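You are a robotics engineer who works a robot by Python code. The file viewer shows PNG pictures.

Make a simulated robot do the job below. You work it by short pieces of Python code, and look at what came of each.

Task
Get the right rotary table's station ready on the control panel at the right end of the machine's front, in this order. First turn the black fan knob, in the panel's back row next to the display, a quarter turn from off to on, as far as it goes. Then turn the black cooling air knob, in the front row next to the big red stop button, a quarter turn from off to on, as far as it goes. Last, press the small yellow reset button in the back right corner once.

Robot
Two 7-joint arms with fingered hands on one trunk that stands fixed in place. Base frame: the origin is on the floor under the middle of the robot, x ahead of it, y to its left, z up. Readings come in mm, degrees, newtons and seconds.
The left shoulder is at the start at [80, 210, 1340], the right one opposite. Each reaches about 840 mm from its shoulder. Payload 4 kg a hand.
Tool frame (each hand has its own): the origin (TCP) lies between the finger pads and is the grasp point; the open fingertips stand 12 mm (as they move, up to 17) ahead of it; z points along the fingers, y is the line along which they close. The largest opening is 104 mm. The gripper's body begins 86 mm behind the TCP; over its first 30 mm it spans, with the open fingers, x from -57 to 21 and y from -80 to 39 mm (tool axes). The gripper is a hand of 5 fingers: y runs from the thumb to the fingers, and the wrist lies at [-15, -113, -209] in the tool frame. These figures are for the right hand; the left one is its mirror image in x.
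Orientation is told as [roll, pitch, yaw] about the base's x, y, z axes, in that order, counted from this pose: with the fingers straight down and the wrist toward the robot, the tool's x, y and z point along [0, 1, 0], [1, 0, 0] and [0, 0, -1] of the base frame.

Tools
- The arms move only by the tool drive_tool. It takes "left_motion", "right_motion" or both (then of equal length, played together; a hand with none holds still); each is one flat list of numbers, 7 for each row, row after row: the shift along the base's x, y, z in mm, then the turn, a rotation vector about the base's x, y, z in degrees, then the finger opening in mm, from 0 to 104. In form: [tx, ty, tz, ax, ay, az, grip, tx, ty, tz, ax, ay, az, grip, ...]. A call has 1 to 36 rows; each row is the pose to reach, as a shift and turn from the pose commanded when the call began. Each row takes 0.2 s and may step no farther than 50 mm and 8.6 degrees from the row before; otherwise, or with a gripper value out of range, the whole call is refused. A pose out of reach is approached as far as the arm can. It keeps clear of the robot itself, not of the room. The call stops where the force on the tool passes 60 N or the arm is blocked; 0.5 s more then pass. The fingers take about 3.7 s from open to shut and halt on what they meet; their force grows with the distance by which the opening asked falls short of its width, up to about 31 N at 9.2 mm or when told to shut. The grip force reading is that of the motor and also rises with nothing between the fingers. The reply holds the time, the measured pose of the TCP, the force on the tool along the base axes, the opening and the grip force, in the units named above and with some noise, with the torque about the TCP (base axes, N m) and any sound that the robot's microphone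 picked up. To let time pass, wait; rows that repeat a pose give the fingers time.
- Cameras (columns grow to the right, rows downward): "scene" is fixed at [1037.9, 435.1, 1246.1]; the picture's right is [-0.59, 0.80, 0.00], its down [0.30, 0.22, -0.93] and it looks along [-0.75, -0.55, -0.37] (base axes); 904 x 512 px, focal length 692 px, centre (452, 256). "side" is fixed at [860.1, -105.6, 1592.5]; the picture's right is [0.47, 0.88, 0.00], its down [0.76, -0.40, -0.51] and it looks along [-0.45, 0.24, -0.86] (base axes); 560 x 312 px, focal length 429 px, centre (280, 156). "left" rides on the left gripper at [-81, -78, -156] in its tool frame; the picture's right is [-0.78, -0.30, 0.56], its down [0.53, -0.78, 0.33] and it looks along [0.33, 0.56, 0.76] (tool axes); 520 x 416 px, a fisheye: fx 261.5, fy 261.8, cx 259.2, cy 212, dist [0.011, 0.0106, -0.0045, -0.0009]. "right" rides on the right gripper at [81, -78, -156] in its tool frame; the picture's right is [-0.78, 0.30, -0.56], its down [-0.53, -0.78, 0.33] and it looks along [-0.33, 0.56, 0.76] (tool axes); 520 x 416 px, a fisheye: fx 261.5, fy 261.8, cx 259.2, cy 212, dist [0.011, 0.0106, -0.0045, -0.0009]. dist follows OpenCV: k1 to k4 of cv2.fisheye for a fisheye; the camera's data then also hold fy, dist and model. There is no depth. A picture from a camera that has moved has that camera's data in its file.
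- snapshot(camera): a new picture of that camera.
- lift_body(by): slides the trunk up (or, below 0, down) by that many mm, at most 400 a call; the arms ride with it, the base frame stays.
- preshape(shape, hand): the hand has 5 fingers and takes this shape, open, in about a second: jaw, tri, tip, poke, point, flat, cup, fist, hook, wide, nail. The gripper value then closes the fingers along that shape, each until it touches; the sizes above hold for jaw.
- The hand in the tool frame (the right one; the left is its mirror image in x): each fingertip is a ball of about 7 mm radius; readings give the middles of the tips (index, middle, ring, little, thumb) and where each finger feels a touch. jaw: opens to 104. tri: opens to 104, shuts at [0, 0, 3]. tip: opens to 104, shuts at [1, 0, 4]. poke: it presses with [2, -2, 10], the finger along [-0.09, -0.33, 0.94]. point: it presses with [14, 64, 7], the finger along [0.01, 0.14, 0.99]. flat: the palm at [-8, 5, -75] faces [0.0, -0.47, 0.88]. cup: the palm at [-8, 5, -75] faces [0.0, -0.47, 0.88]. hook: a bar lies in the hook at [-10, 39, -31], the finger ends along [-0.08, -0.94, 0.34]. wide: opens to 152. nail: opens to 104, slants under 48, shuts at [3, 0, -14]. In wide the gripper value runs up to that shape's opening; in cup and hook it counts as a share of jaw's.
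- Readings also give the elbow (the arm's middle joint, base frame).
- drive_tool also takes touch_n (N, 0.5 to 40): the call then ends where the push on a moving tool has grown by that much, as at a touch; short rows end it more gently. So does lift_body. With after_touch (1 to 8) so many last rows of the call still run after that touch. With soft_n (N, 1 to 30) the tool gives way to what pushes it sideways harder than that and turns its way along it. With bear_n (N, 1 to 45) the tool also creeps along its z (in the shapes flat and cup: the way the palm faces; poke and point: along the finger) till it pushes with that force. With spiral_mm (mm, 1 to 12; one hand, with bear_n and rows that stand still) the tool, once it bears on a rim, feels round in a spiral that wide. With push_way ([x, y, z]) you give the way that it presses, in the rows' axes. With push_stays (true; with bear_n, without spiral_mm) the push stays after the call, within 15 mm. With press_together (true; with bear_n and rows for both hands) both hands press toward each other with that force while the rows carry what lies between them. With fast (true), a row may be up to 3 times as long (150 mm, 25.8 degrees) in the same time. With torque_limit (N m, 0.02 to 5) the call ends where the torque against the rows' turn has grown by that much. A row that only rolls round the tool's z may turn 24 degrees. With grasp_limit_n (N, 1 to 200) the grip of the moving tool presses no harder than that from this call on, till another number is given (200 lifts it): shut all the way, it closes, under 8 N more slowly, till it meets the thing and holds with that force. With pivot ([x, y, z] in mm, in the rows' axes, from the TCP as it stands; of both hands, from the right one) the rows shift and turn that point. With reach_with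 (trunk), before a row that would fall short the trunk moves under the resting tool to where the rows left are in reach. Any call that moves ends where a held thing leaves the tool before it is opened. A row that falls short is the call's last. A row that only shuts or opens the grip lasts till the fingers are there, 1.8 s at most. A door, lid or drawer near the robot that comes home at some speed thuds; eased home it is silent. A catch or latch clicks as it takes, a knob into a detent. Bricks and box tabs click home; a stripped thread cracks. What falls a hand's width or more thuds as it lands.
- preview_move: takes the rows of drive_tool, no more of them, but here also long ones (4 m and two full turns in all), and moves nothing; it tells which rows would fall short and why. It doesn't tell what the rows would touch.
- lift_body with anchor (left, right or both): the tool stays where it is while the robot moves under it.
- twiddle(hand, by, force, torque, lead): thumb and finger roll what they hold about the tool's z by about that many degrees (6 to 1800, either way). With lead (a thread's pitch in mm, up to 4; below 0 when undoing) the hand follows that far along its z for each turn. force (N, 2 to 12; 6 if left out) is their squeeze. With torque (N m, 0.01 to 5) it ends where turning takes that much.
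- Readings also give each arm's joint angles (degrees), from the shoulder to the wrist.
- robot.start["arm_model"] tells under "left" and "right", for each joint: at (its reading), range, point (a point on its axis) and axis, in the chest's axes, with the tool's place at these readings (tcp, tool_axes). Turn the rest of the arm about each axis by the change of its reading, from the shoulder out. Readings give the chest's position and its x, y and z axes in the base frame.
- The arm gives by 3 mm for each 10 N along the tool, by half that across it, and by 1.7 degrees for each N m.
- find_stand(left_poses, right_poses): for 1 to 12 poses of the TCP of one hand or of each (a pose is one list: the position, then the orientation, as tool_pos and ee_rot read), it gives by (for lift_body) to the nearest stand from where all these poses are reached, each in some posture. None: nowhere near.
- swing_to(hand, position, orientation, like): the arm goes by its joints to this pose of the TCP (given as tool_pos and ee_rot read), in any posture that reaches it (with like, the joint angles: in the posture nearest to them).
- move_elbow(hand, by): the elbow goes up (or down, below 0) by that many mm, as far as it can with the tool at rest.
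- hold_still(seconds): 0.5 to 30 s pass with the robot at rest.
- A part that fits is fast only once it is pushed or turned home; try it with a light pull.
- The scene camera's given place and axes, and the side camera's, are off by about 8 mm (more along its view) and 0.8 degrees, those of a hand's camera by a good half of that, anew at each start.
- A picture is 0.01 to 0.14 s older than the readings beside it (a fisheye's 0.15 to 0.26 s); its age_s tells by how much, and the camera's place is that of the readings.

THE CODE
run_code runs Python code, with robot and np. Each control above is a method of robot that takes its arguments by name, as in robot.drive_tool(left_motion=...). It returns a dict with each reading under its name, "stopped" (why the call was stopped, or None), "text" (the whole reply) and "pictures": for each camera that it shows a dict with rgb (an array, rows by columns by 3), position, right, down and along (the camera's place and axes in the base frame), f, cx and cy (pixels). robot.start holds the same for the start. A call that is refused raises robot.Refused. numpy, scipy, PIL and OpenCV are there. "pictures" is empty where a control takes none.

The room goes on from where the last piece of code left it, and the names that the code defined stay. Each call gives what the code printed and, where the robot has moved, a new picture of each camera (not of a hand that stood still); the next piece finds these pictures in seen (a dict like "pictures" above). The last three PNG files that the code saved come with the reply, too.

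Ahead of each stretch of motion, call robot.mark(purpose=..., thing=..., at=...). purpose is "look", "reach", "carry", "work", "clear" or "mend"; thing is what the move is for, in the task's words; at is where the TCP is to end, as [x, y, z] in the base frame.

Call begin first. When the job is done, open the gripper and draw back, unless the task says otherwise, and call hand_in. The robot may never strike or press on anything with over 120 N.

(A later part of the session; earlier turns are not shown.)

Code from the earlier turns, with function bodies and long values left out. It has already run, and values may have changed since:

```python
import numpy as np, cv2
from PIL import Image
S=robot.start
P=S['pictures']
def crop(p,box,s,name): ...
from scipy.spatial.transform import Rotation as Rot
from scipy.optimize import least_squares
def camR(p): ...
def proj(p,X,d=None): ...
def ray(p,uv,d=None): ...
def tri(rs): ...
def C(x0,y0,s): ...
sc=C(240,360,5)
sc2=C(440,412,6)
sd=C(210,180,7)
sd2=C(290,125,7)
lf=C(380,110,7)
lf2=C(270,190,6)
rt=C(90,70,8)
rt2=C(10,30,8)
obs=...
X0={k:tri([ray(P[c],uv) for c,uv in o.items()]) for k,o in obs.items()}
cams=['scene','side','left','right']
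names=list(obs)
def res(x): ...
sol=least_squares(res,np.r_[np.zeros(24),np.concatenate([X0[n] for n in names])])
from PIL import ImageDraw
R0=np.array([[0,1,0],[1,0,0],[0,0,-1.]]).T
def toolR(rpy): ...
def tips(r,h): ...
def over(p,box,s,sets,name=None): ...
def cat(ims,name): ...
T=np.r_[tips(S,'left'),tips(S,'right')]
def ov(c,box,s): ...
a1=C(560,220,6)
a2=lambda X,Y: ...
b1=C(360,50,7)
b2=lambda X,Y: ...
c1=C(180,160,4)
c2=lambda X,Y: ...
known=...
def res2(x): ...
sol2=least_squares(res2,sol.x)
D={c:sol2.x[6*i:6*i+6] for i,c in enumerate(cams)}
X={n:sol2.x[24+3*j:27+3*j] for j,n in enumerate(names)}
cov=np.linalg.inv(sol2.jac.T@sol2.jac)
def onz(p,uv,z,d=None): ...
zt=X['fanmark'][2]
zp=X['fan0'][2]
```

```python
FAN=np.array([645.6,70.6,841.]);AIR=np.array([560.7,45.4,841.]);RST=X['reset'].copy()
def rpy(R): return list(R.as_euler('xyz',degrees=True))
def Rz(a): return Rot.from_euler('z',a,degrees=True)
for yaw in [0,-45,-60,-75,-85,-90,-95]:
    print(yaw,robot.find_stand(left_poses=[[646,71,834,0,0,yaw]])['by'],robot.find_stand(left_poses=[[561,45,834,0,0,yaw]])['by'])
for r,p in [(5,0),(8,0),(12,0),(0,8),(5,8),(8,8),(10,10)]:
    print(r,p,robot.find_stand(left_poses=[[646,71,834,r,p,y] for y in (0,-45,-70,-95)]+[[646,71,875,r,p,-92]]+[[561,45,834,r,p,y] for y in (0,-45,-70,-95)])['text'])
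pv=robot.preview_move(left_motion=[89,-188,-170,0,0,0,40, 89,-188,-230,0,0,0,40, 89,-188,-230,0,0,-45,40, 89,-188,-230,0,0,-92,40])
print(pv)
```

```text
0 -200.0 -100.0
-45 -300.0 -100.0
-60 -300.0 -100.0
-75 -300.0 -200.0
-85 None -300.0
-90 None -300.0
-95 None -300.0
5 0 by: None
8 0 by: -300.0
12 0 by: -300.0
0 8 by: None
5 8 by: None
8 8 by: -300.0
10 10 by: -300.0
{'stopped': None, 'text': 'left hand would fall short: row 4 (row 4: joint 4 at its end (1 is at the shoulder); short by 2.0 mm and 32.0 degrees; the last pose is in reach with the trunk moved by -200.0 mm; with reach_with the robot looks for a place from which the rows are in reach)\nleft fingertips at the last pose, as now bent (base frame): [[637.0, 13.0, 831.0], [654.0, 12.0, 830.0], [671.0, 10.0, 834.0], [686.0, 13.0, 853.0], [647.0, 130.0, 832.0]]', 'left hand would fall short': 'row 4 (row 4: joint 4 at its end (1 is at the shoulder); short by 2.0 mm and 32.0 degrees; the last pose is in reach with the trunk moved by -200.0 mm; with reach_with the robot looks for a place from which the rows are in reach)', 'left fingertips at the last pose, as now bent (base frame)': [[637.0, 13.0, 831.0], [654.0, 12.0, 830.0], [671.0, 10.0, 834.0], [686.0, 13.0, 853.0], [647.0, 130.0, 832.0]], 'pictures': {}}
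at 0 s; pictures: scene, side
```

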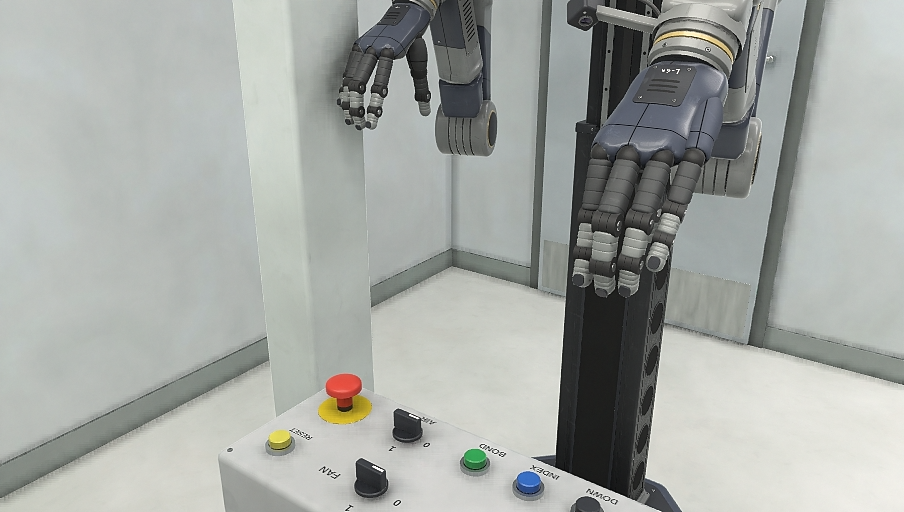

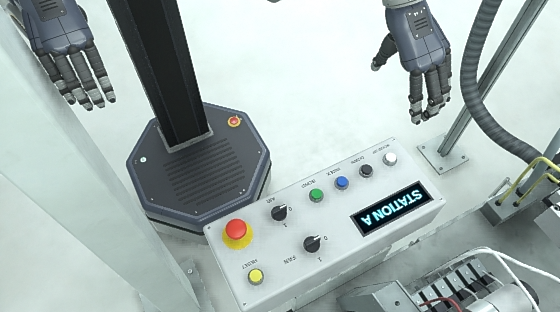

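```python
cmd={'p':np.array([556.5,259.1,1064.3]),'R':Rot.identity(),'g':104.}
def ease(n):
    t=np.arange(1,n+1)/n; return t*t*(3-2*t)
def rows_of(ps,Rs,gs):
    out=[]
    for p,R,g in zip(ps,Rs,gs): out+=list(np.array(p)-cmd['p'])+list(np.degrees((R*cmd['R'].inv()).as_rotvec()))+[g]
    return [float(v) for v in out]
def line(p,R,g,n):
    s=ease(n); rv=(R*cmd['R'].inv()).as_rotvec()
    return [cmd['p']+(np.array(p)-cmd['p'])*a for a in s],[Rot.from_rotvec(rv*a)*cmd['R'] for a in s],[g]*n
def show(r):
    print('\n'.join(l for l in r['text'].split('\n') if not l.startswith('right_') and not l.startswith('chest axes')));print('stopped:',r['stopped'])
def run(path,**kw):
    r=robot.drive_tool(left_motion=rows_of(*path),**kw)
    if r['stopped'] is None: cmd.update(p=np.array(path[0][-1],float),R=path[1][-1],g=path[2][-1])
    else: cmd.update(p=np.array(r['left_tool_pos']),R=Rot.from_euler('xyz',r['left_ee_rot'],degrees=True))
    show(r); return r
LEAN=Rot.from_euler('x',6,degrees=True)
path=line([645.6,69.5,1064.3],LEAN,40,9)
pv=robot.preview_move(left_motion=rows_of(*path)); print(pv['text'])
if 'would fall short: row' not in pv['text']:
    robot.mark(purpose='reach',thing='black fan knob',at=[645.6,69.5,835])
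    r=robot.preshape(shape='tri',hand='left'); print(r['left_fingertips'])
    r=run(path)
```

```text
every row is in reach
left fingertips at the last pose, as now bent (base frame): [[703.0, 64.0, 1060.0], [704.0, 81.0, 1061.0], [705.0, 97.0, 1067.0], [702.0, 110.0, 1087.0], [586.0, 70.0, 1062.0]]
[[-9.1, 58.2, 3.0], [8.7, 59.2, 4.1], [25.3, -6.9, -51.5], [36.1, -7.3, -55.2], [0.9, -59.1, 2.3]]
t: 3.9
left_tool_pos: [644.8, 69.7, 1063.6]
left_ee_rot: [6.1, 0.0, 0.1]
left_ft_force: [-0.4, -0.4, 0.3]
left_wrist_torque: [0.0, -0.04, -0.01]
left_finger_gap: 40.1
left_grasp_force: 0.2
left_shape: tri
left_fingertips: [[-9.3, 27.0, 4.6], [8.2, 27.1, 3.1], [23.9, -7.2, -55.9], [36.7, -8.1, -62.0], [0.6, -27.0, 3.0]]
left_joint angles: [-13.2, 48.6, -8.8, 67.5, -10.7, -82.3, 17.3]
left_elbow: [289.2, 167.6, 1128.1]
left joints allow a turn about the tool's z of: [90.0, -80.0]
trunk travel left (down, up): [-715.0, 125.0]
chest position: [3.7, -0.9, 1340.0]
stopped: None
at 4 s; pictures: scene, left, side
```

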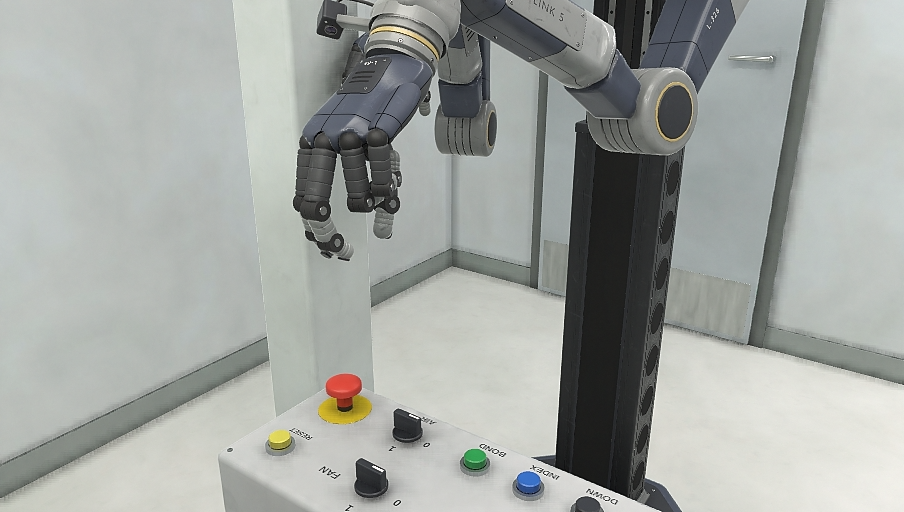

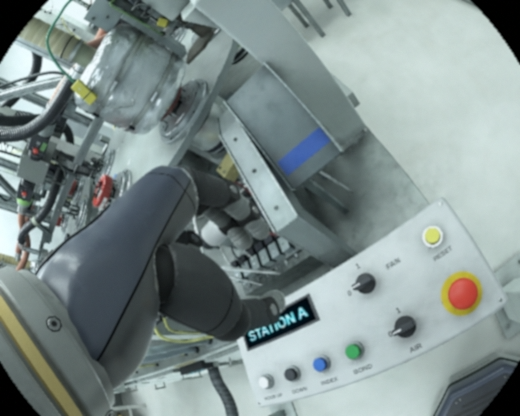

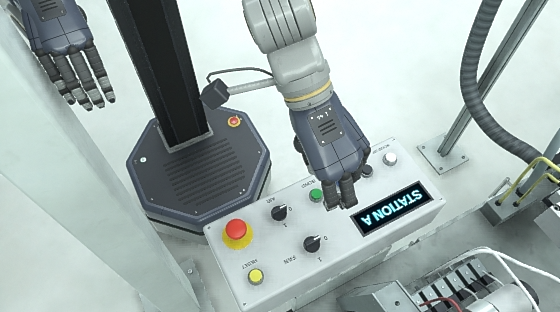

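```python
P1=dict(seen)
print('check',proj(P1['left'],np.array([X['reset'],X['stop'],X['green'],X['fanmark'],X['airmark']]),D['left']))
r=robot.lift_body(by=-195); cmd['p']=cmd['p']+[0,0,-195]; print(r['text'])
```

```text
check [[430.26 234.82]
 [460.57 292.9 ]
 [350.9  350.99]
 [354.29 285.17]
 [395.16 330.76]]
t: 6.8
left_tool_pos: [644.5, 71.5, 870.2]
left_ee_rot: [6.1, -0.1, 0.1]
left_ft_force: [0.1, -0.4, -0.1]
left_wrist_torque: [0.02, 0.0, -0.01]
left_finger_gap: 40.1
left_grasp_force: 0.1
left_shape: tri
left_fingertips: [[-9.3, 27.0, 4.6], [8.2, 27.1, 3.1], [23.9, -7.2, -55.9], [36.7, -8.1, -62.0], [0.6, -27.0, 3.0]]
left_joint angles: [-13.0, 48.7, -9.1, 67.5, -10.6, -82.4, 17.4]
left_elbow: [286.9, 162.4, 931.9]
right_tool_pos: [328.9, -151.8, 903.9]
right_ee_rot: [0.1, 0.1, -0.1]
right_ft_force: [0.0, 0.4, 0.0]
right_wrist_torque: [0.0, -0.01, -0.02]
right_finger_gap: 103.4
right_grasp_force: 0.0
right_shape: jaw
right_fingertips: [[5.0, 58.2, 3.0], [-11.4, 58.7, 4.1], [-27.6, 59.1, 0.4], [-43.4, 57.2, -18.6], [0.4, -58.6, 2.5]]
right_joint angles: [-23.3, 4.7, 5.1, 144.7, -12.2, -113.2, 9.7]
right_elbow: [83.6, -210.2, 847.6]
trunk travel left (down, up): [-520.0, 320.0]
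chest position: [2.5, -0.2, 1145.7]
chest axes: [[1.0, 0.0, -0.002], [0.0, 1.0, 0.0003], [0.002, -0.0003, 1.0]]
at 7 s; pictures: scene, right, left, side
```

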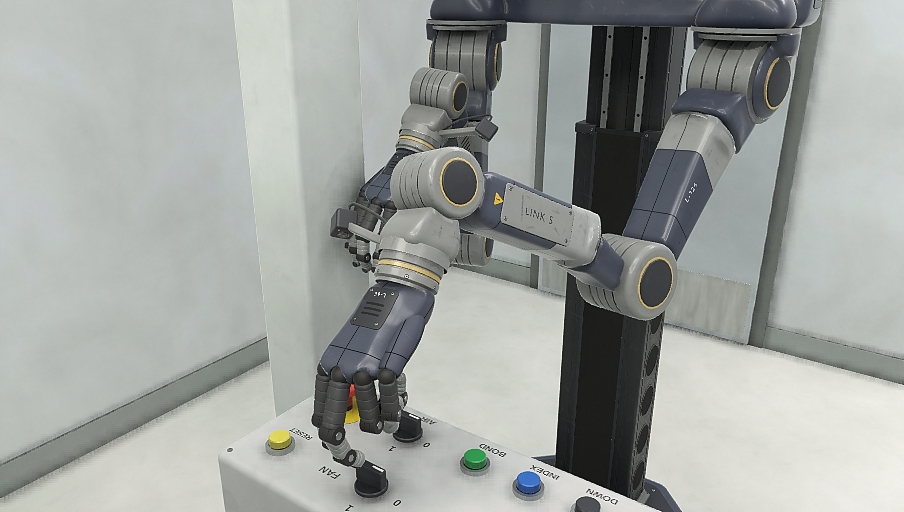

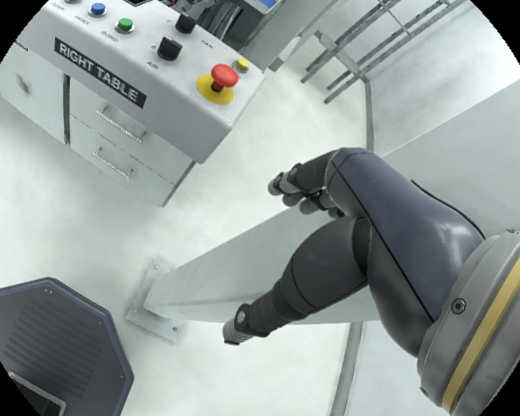

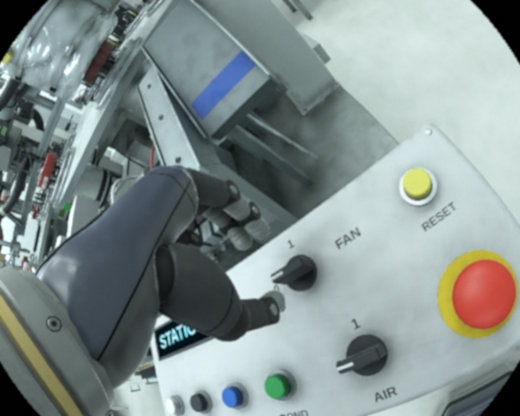

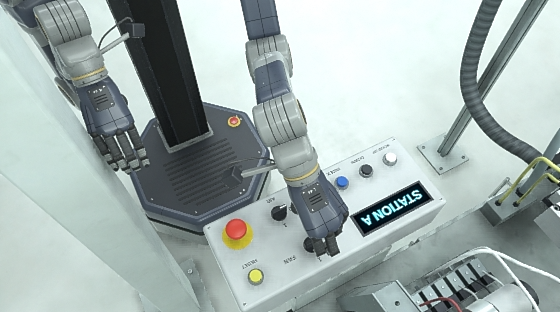

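```python
P2=dict(seen); r2=r
pts=np.array([X[n] for n in names]); T2=tips(r2,'left')
over(P2['left'],(200,150,520,410),4,[(proj(P2['left'],pts,D['left']),'red',3),(proj(P2['left'],T2,D['left']),'lime',3)],'a.png')
over(P1['left'],(290,200,500,380),6,[(proj(P1['left'],pts,D['left']),'red',3)],'b.png')
cat([over(P2['scene'],(300,392,440,512),6,[(proj(P2['scene'],pts,D['scene']),'red',3),(proj(P2['scene'],T2,D['scene']),'lime',3)]),
over(P2['right'],(85,0,265,120),5,[(proj(P2['right'],pts,D['right']),'red',3)])],'c.png')
```

```text
at 7 s; pictures: a.png, b.png, c.png
```

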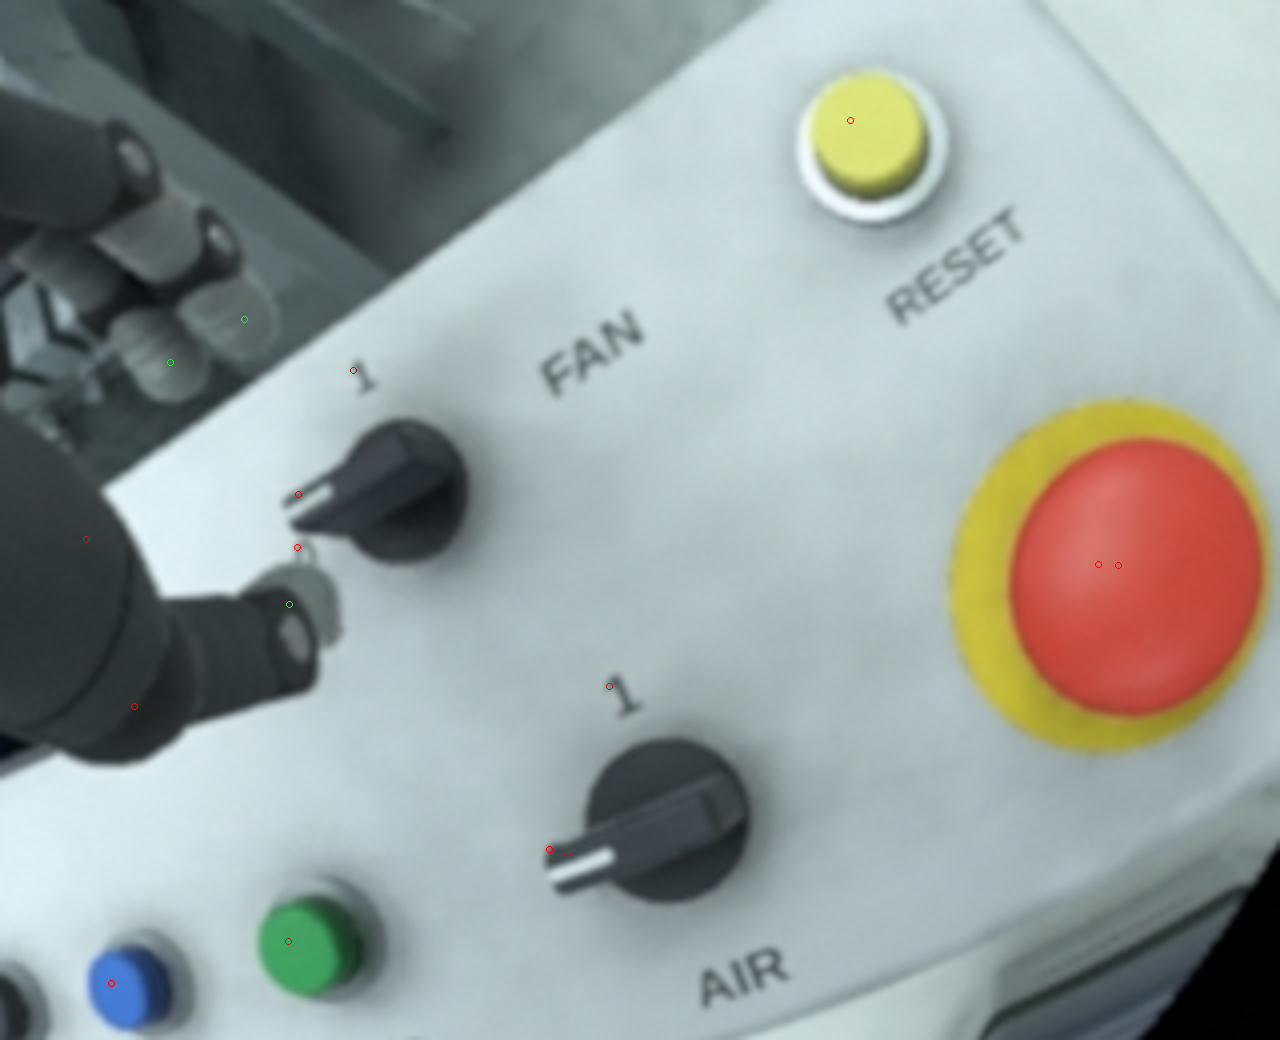

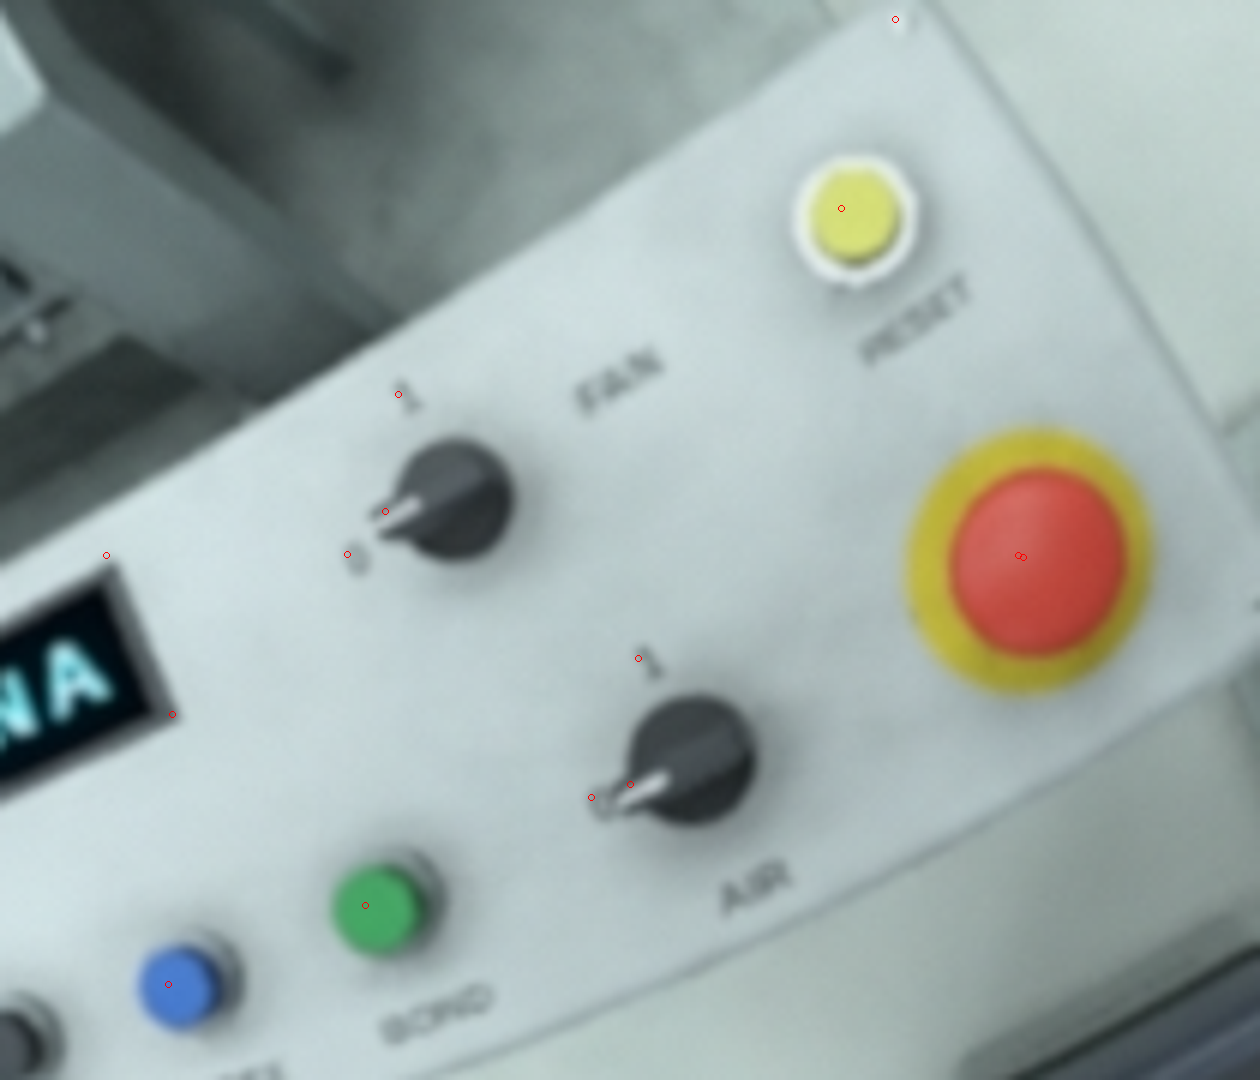

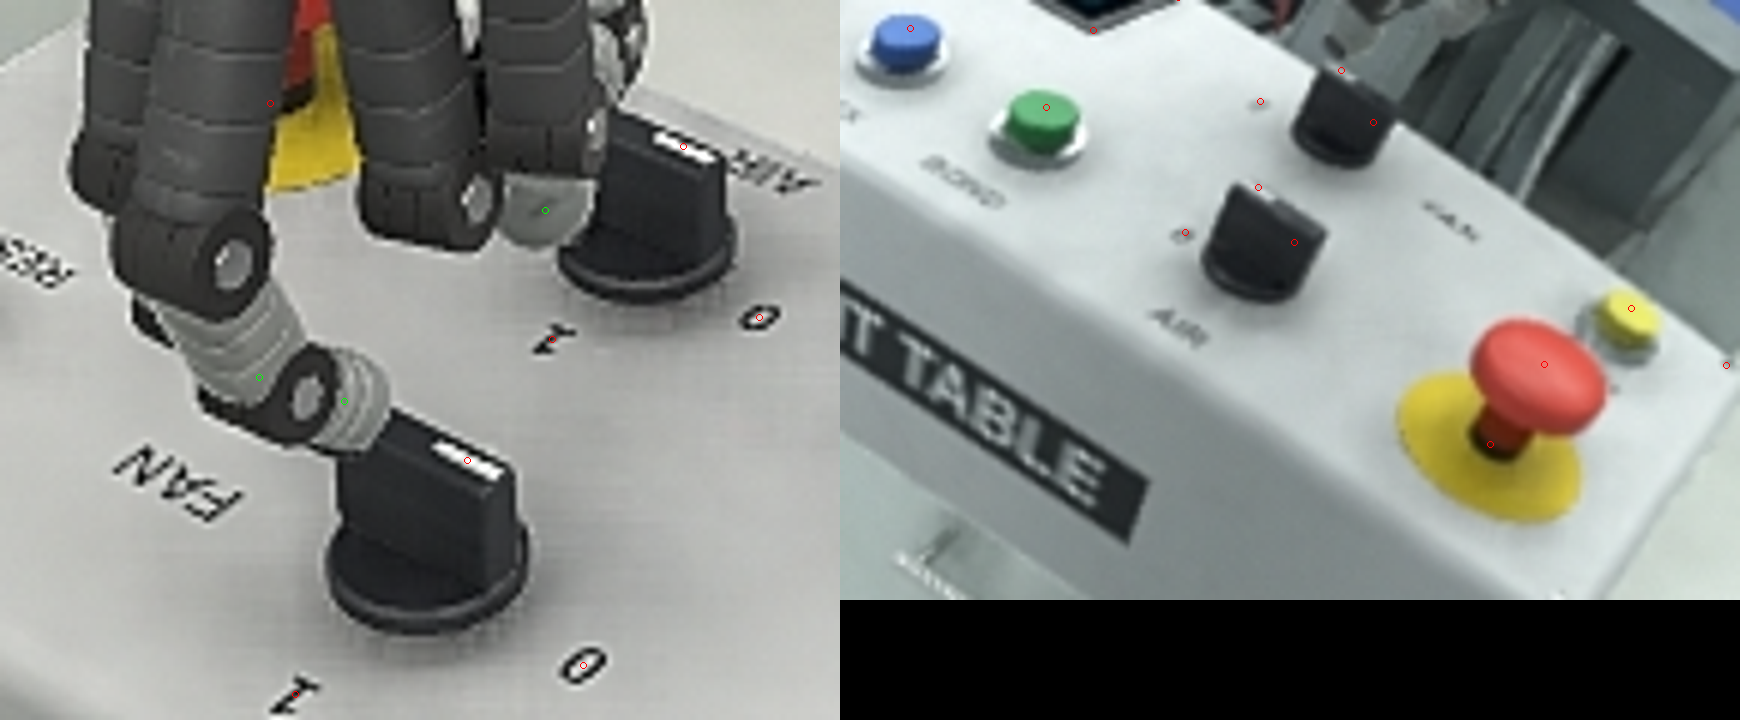

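```python
l2=C(200,150,4); l1=C(290,200,6); s2=C(300,392,6); q2=lambda X,Y:(85+(X-840)/5,Y/5)
more=[(P2['left'],'left',{'reset':l2(867,127),'ring':l2(1111,576),'fanmark':l2(308,502),'fan1':l2(363,377),'air1':l2(623,696),'airmark':l2(581,866),'green':l2(300,948),'blue':l2(121,990)}),
(P1['left'],'left',{'reset':l1(855,212),'ring':l1(1031,561),'stop':l1(1038,562),'fanmark':l1(398,514),'fan1':l1(409,398),'fan0':l1(358,559),'air1':l1(651,663),'airmark':l1(642,790),'green':l1(377,910),'blue':l1(179,988),'d1':l1(181,718),'d2':l1(117,560)}),
(P2['right'],'right',{'reset':q2(1629,313),'green':q2(1043,112),'blue':q2(907,34),'air0':q2(1183,235),'fan0':q2(1257,104),'ring':q2(1488,446)})]
known2=[(P2['left'],'left',T2[0],l2(238,322),0),(P2['left'],'left',T2[1],l2(168,364),0),(P2['left'],'left',T2[4],l2(293,610),0),(P2['scene'],'scene',T2[1],s2(338,401),None),(P2['scene'],'scene',T2[4],s2(541,204),None)]
N=len(sol2.x)
def res3(x):
    r=[]
    D={c:x[6*i:6*i+6] for i,c in enumerate(cams)}
    E=x[N:].reshape(-1,6); r+=list((E/np.array([.7,.7,.7,.12,.12,.12])).ravel())
    D0=dict(D); D0['left']=D['left']+E[3]; D0['right']=D['right']+E[4]
    for c in cams:
        s=1 if c in('scene','side') else .55
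        r+=list(D[c]/(s*np.array([4,4,7,.5,.5,.5])))
    for j,n in enumerate(names):
        Xn=x[24+3*j:27+3*j]
        for c,uv in obs[n].items(): r+=list((proj(P[c],Xn,D0[c])[0]-uv)/.4)
        for k,(p,c,o) in enumerate(more):
            if n in o: r+=list((proj(p,Xn,D[c]+E[k])[0]-o[n])/.5)
    for c,Xk,uv in known:
        dist=np.linalg.norm(Xk-P[c]['position']); r+=list((proj(P[c],Xk,D[c])[0]-uv)/(3*P[c]['f']/dist))
    for p,c,Xk,uv,k in known2:
        dist=np.linalg.norm(Xk-p['position']); r+=list((proj(p,Xk,D[c])[0]-uv)/(1.5*p['f']/dist))
    return np.array(r)
sol3=least_squares(res3,np.r_[sol2.x,np.zeros(30)])
D={c:sol3.x[6*i:6*i+6] for i,c in enumerate(cams)}
X={n:sol3.x[24+3*j:27+3*j] for j,n in enumerate(names)}
E=sol3.x[N:].reshape(-1,6)
print(sol3.cost,D,E)
for n in names: print(n,X[n])
zp=X['fan0'][2]
print('fan base',onz(P['scene'],sc(656,622),zp+5,D['scene']),onz(P['side'],sd(712,451),zp+4,D['side']),onz(P2['left'],l2(404,491),zp+4,D['left']+E[0]))
print('air base',onz(P['scene'],sc(838,357),zp+5,D['scene']),onz(P['side'],sd(483,233),zp+4,D['side']),onz(P2['left'],l2(668,820),zp+4,D['left']+E[0]))
ps=[[645,69.5,835]]*5+[[645,69.5,870]];Rs=[Rz(a)*LEAN for a in (0,-30,-60,-90,-97,-92)]
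print(robot.preview_move(left_motion=rows_of(ps,Rs,[40]*6))['text'])
```

```text
33.50229521614957 {'scene': array([ 5.91, -2.59,  2.63, -0.9 , -0.88, -0.24]), 'side': array([-1.25,  1.15, -1.72, -0.3 ,  0.3 ,  0.06]), 'left': array([ 1.03, -3.36,  7.47,  0.16,  0.13, -0.17]), 'right': array([-1.85,  4.86,  1.07,  0.37, -0.01, -0.1 ])} [[-0.33 -0.38  0.27  0.02  0.07  0.02]
 [-0.32 -0.05  0.41 -0.04  0.09 -0.01]
 [ 0.15  0.03 -0.03 -0.   -0.02 -0.04]
 [ 0.53  0.03 -0.42  0.04 -0.11 -0.04]
 [-0.09  0.29 -0.04  0.05 -0.02  0.03]]
reset [649.6  -49.73 824.41]
stop [559.91 -44.59 844.72]
ring [559.74 -44.92 810.93]
green [559.28 129.79 824.45]
blue [558.99 189.43 824.59]
black [558.81 249.31 824.87]
white [559.57 309.73 824.54]
fanmark [644.44  79.08 839.75]
airmark [559.45  53.87 839.8 ]
fan0 [644.67 101.36 812.14]
fan1 [674.98  70.25 812.29]
air0 [560.03  70.12 812.03]
air1 [585.21  45.2  811.9 ]
d1 [627.91 165.23 812.67]
d2 [676.96 165.41 812.9 ]
d3 [675.56 334.48 812.9 ]
d4 [627.03 333.89 813.13]
screw [682.9  -88.01 810.93]
fan base [643.88  69.2  817.14] [643.95  70.42 816.14] [644.5   69.94 816.14]
air base [558.75  44.17 817.14] [559.03  45.32 816.14] [559.31  45.09 816.14]
every row is in reach
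left fingertips at the last pose, as now bent (base frame): [[635.0, 43.0, 864.0], [653.0, 43.0, 866.0], [664.0, 76.0, 927.0], [675.0, 77.0, 935.0], [646.0, 97.0, 866.0]]
at 7 s; pictures: scene, side
```

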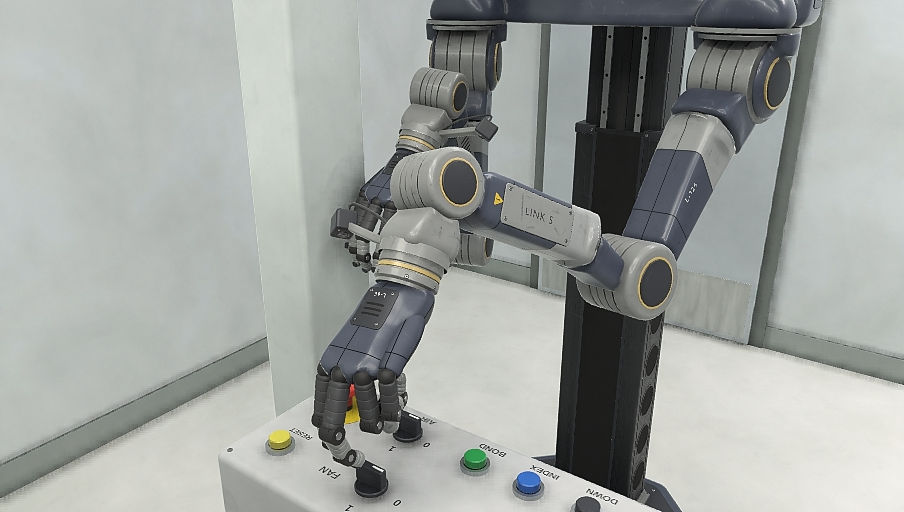

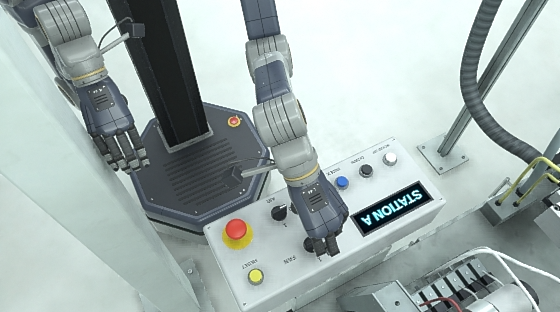

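```python
FAN=np.array([644.3,70.1,839.8]);AIR=np.array([559.3,45.0,839.8]);RST=X['reset'].copy()
cmd['p']=np.array([644.7,70.9,870.0])
robot.mark(purpose='reach',thing='black fan knob',at=[644.3,69.7,834])
r=run(line([644.3,69.7,834],LEAN,24,5))
```

```text
t: 8.2
left_tool_pos: [643.5, 70.6, 833.6]
left_ee_rot: [6.1, 0.0, 0.1]
left_ft_force: [0.5, 0.1, 0.7]
left_wrist_torque: [-0.01, 0.06, 0.02]
left_finger_gap: 23.8
left_grasp_force: 0.1
left_shape: tri
left_fingertips: [[-9.3, 18.3, 3.6], [8.7, 18.9, 4.4], [23.9, -7.2, -55.9], [35.2, -7.9, -61.5], [0.3, -17.9, 1.8]]
left_joint angles: [-13.0, 45.4, -9.3, 65.8, -11.2, -77.7, 18.8]
left_elbow: [275.1, 167.0, 924.6]
left joints allow a turn about the tool's z of: [90.0, -70.0]
trunk travel left (down, up): [-520.0, 320.0]
chest position: [2.8, -0.1, 1145.7]
stopped: None
at 8 s; pictures: scene, left, side
```

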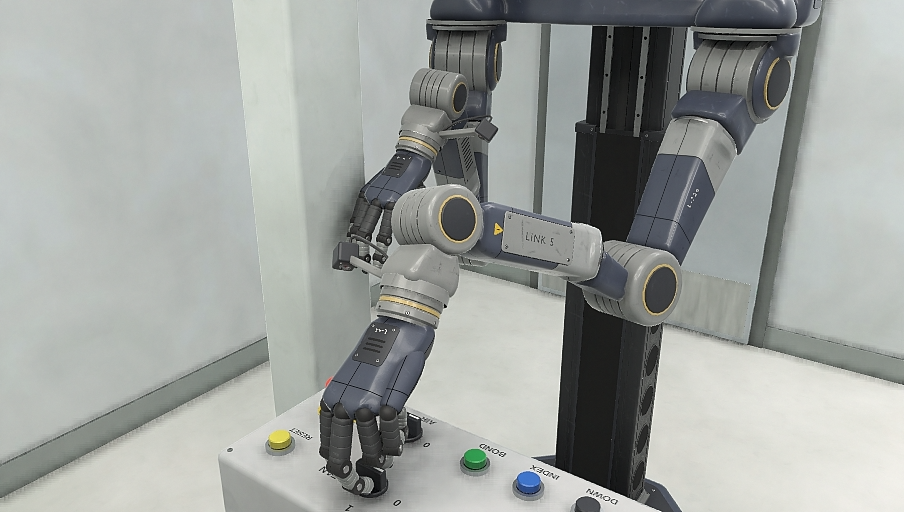

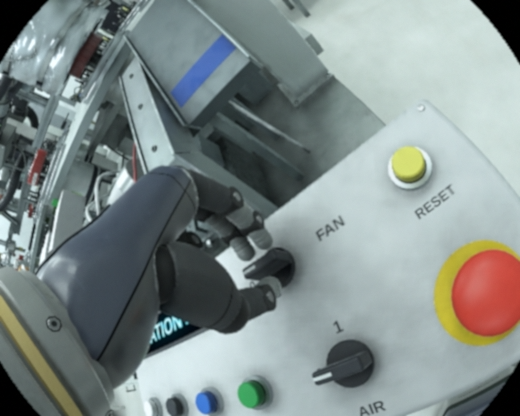

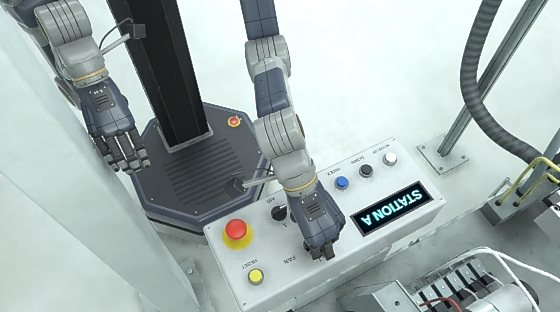

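```python
r=run(([cmd['p']],[cmd['R']],[0]),grasp_limit_n=22)
def turnpath(c,angs,g=0):
    c=np.array([c[0],c[1],cmd['p'][2]])
    return [c+Rz(a).apply(cmd['p']-c) for a in angs],[Rz(a)*cmd['R'] for a in angs],[g]*len(angs)
print(tips(r,'left'))
print(robot.preview_move(left_motion=rows_of(*turnpath(FAN,-np.arange(5,101,5))))['text'])
def snap(c): return robot.snapshot(camera=c)['pictures'][c]
cat([over(snap('left'),(210,200,320,320),6,[]),over(snap('scene'),(310,402,430,512),6,[])],'a.png')
```

```text
t: 9.7
left_tool_pos: [644.0, 70.7, 833.3]
left_ee_rot: [6.0, -0.1, 0.2]
left_ft_force: [0.9, -0.4, -0.4]
left_mean force: [1.09, 0.23, 0.0]
left_wrist_torque: [-0.04, -0.09, 0.03]
left_finger_gap: 2.9
left_grasp_force: 22.5
left_shape: tri
left_fingertips: [[-8.3, 9.0, 5.6], [8.1, 10.1, 4.9], [25.0, -6.8, -59.8], [36.0, -6.7, -65.7], [-0.1, -9.1, 3.2]]
left_touch: [[-7.6, 5.0, 4.2], [8.3, 5.7, 3.8], -, -, [0.6, -3.6, 3.2]]
left_joint angles: [-13.0, 45.4, -9.3, 65.8, -11.2, -77.6, 18.8]
left_elbow: [274.1, 167.7, 921.5]
left joints allow a turn about the tool's z of: [90.0, -70.0]
trunk travel left (down, up): [-520.0, 320.0]
chest position: [3.0, -0.1, 1145.6]
stopped: None
[[653.04  63.06 826.88]
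 [654.08  79.3  829.29]
 [637.03  89.29 895.37]
 [637.08  99.61 902.39]
 [634.9   70.9  830.09]]
every row is in reach
left fingertips at the last pose, as now bent (base frame): [[636.0, 62.0, 827.0], [651.0, 58.0, 830.0], [664.0, 73.0, 895.0], [674.0, 71.0, 902.0], [646.0, 78.0, 830.0]]
at 10 s; pictures: scene, left, side, a.png
```

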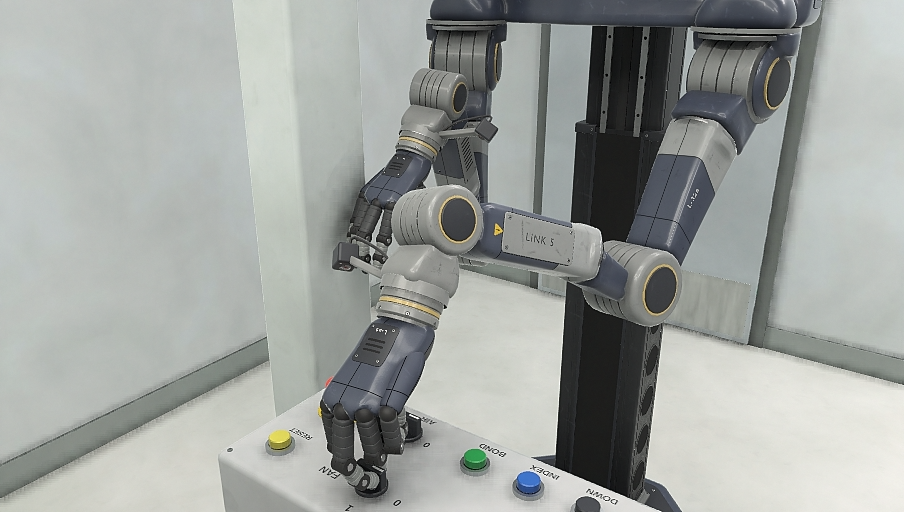

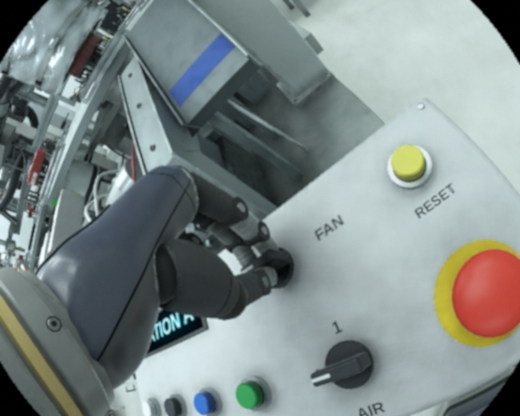

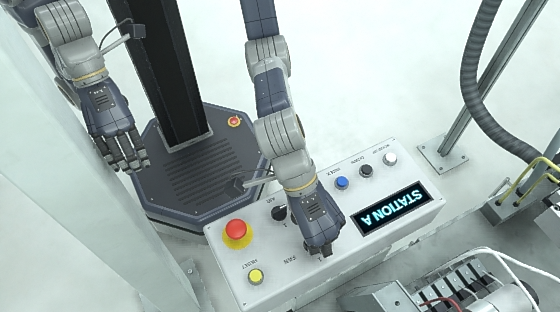

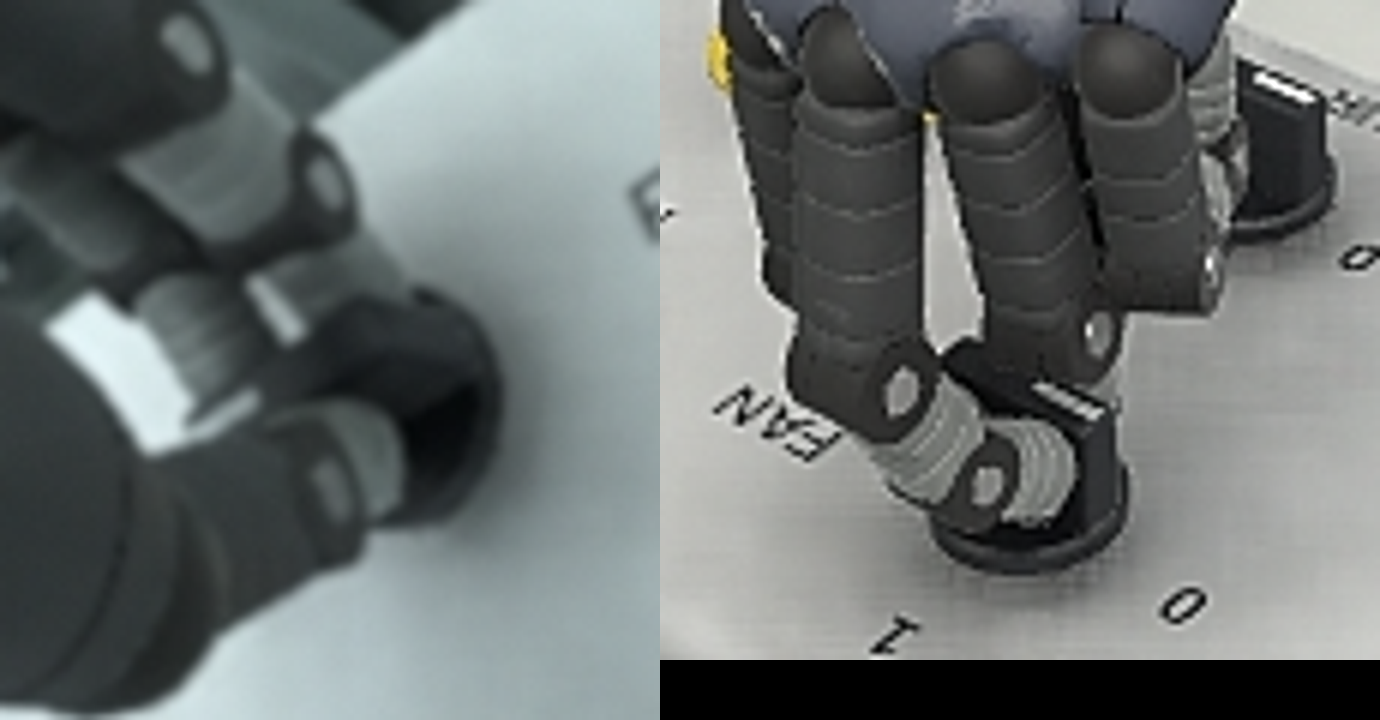

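```python
robot.mark(purpose='work',thing='black fan knob',at=[644.3,69.7,834])
ANG=-np.array([2,6,12,19,26,33,40,47,54,61,68,74,79,83,86,88.5,90.5,92,93])
r=run(turnpath(cmd['p'],ANG),torque_limit=0.45)
cat([over(snap('left'),(200,190,340,330),5,[]),over(snap('scene'),(310,402,430,512),6,[])],'a.png')
```

```text
t: 13.8
left_tool_pos: [646.0, 69.4, 833.8]
left_ee_rot: [6.1, -0.3, -93.0]
left_ft_force: [0.2, 1.0, 2.8]
left_wrist_torque: [-0.01, 0.03, 0.04]
left_finger_gap: 2.5
left_grasp_force: 21.9
left_shape: tri
left_fingertips: [[-7.7, 9.6, 4.3], [7.6, 7.5, 3.2], [25.2, -3.8, -64.6], [36.4, -5.3, -71.5], [-0.1, -9.1, 3.2]]
left_touch: [[-7.4, 4.8, 3.2], [8.9, 4.2, 3.8], -, -, [0.7, -5.4, 3.3]]
left_joint angles: [-0.3, 65.4, -9.0, 29.1, 45.2, -87.3, -89.8]
left_elbow: [345.0, 210.5, 1005.8]
left joints allow a turn about the tool's z of: [10.0, -180.0]
trunk travel left (down, up): [-520.0, 320.0]
chest position: [2.8, 0.2, 1145.6]
heard: click
stopped: None
at 14 s; pictures: scene, left, side, a.png
```

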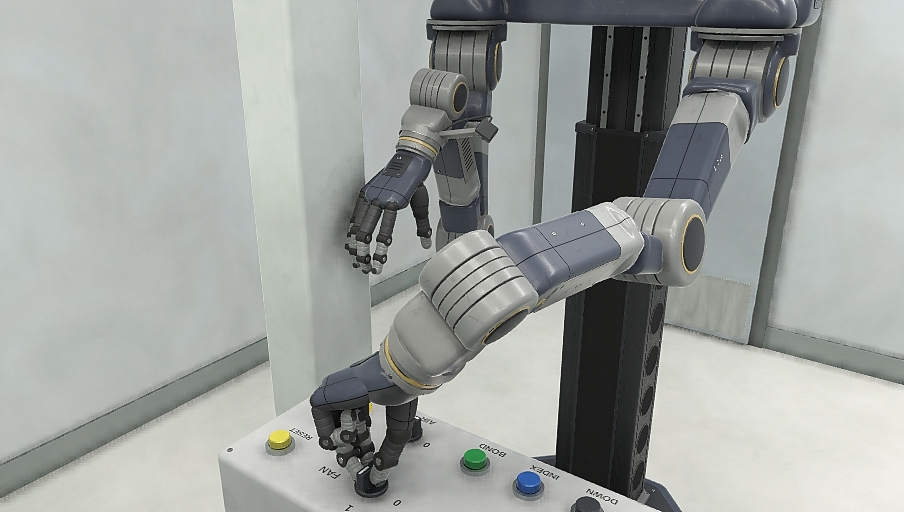

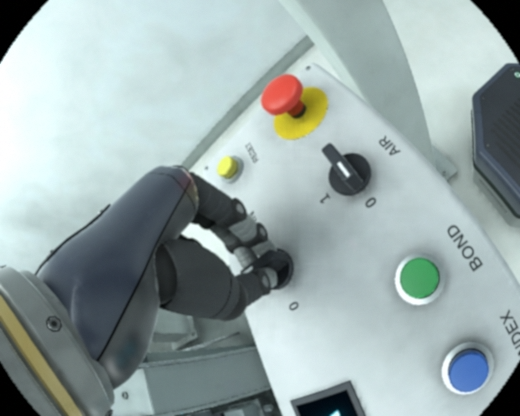

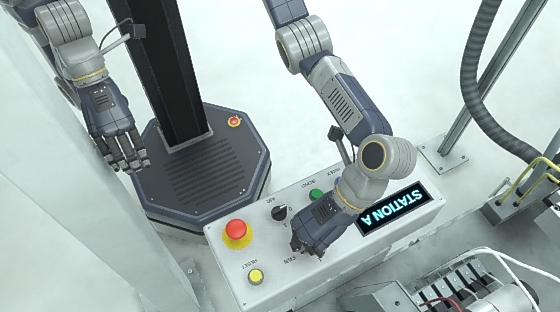

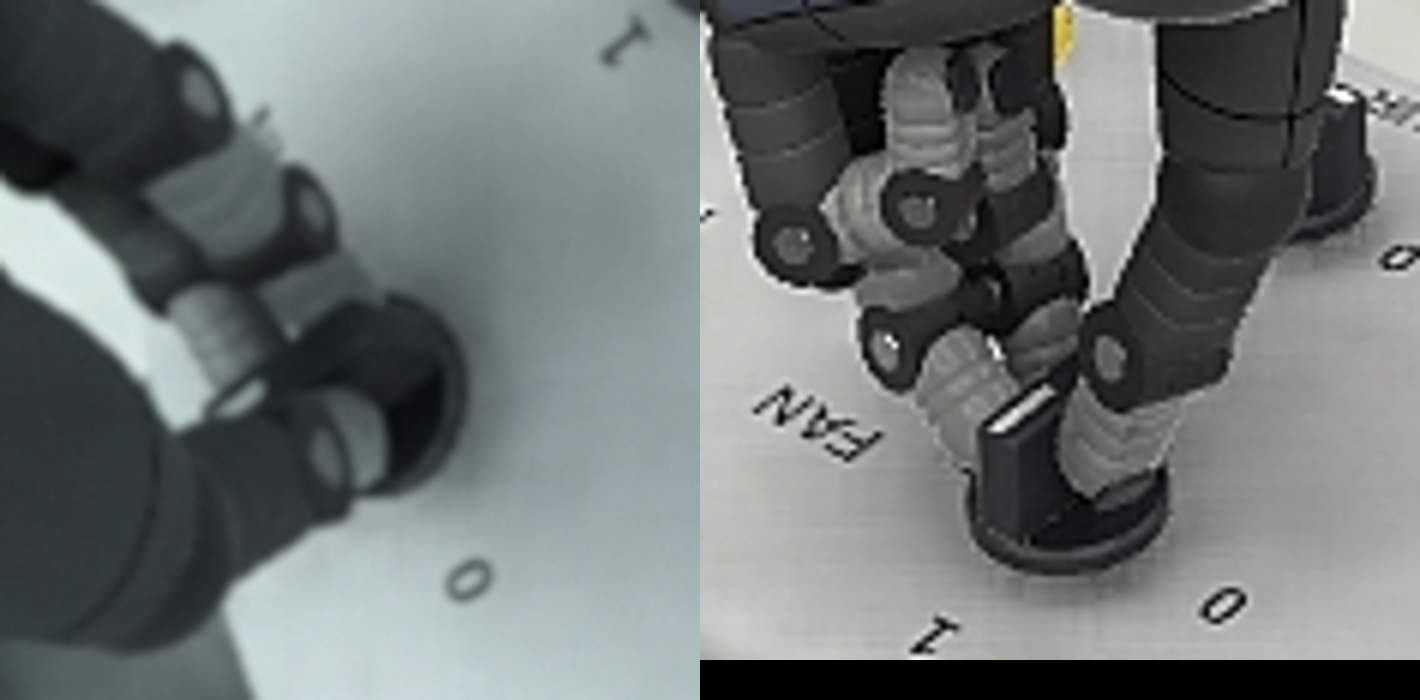

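```python
def markang(p,cam,c,name=None,n=1):
    # top view of the plane of the fin's top
    g=np.arange(-22,22.01,.1); gx,gy=np.meshgrid(-g,-g,indexing='ij')
    W=np.c_[c[0]+gx.ravel(),c[1]+gy.ravel(),np.full(gx.size,c[2])]
    uv=proj(p,W,D[cam])-.5
    im=cv2.remap(p['rgb'],uv[:,0].reshape(gx.shape).astype('f4'),uv[:,1].reshape(gx.shape).astype('f4'),cv2.INTER_CUBIC)
    I=Image.fromarray(im); d=ImageDraw.Draw(I); d.line((220,0,220,440),fill='red'); d.line((0,220,440,220),fill='red')
    return I
s3=lambda X_,Y_:(310+(X_-700)/6,402+Y_/6)
a=onz(P['scene'],s3(1051,391),839.8,D['scene']);b=onz(P['scene'],s3(992,433),839.8,D['scene'])
print(a,b,np.degrees(np.arctan2(*(b-a)[[1,0]])),np.degrees(np.arctan2(*((a+b)/2-FAN)[[1,0]])))
cat([markang(P['scene'],'scene',FAN),markang(snap('scene'),'scene',FAN),markang(snap('left'),'left',FAN)],'a.png')
print(robot.preview_move(left_motion=rows_of(*turnpath(cmd['p'],-np.arange(1,13,1.))))['text'])
```

```text
[647.83  70.62 839.8 ] [660.43  70.04 839.8 ] -2.658857589721838 1.3484081781642652
every row is in reach
left fingertips at the last pose, as now bent (base frame): [[635.0, 62.0, 828.0], [651.0, 59.0, 831.0], [663.0, 68.0, 900.0], [675.0, 66.0, 907.0], [647.0, 78.0, 830.0]]
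at 14 s; pictures: scene, side, a.png
```

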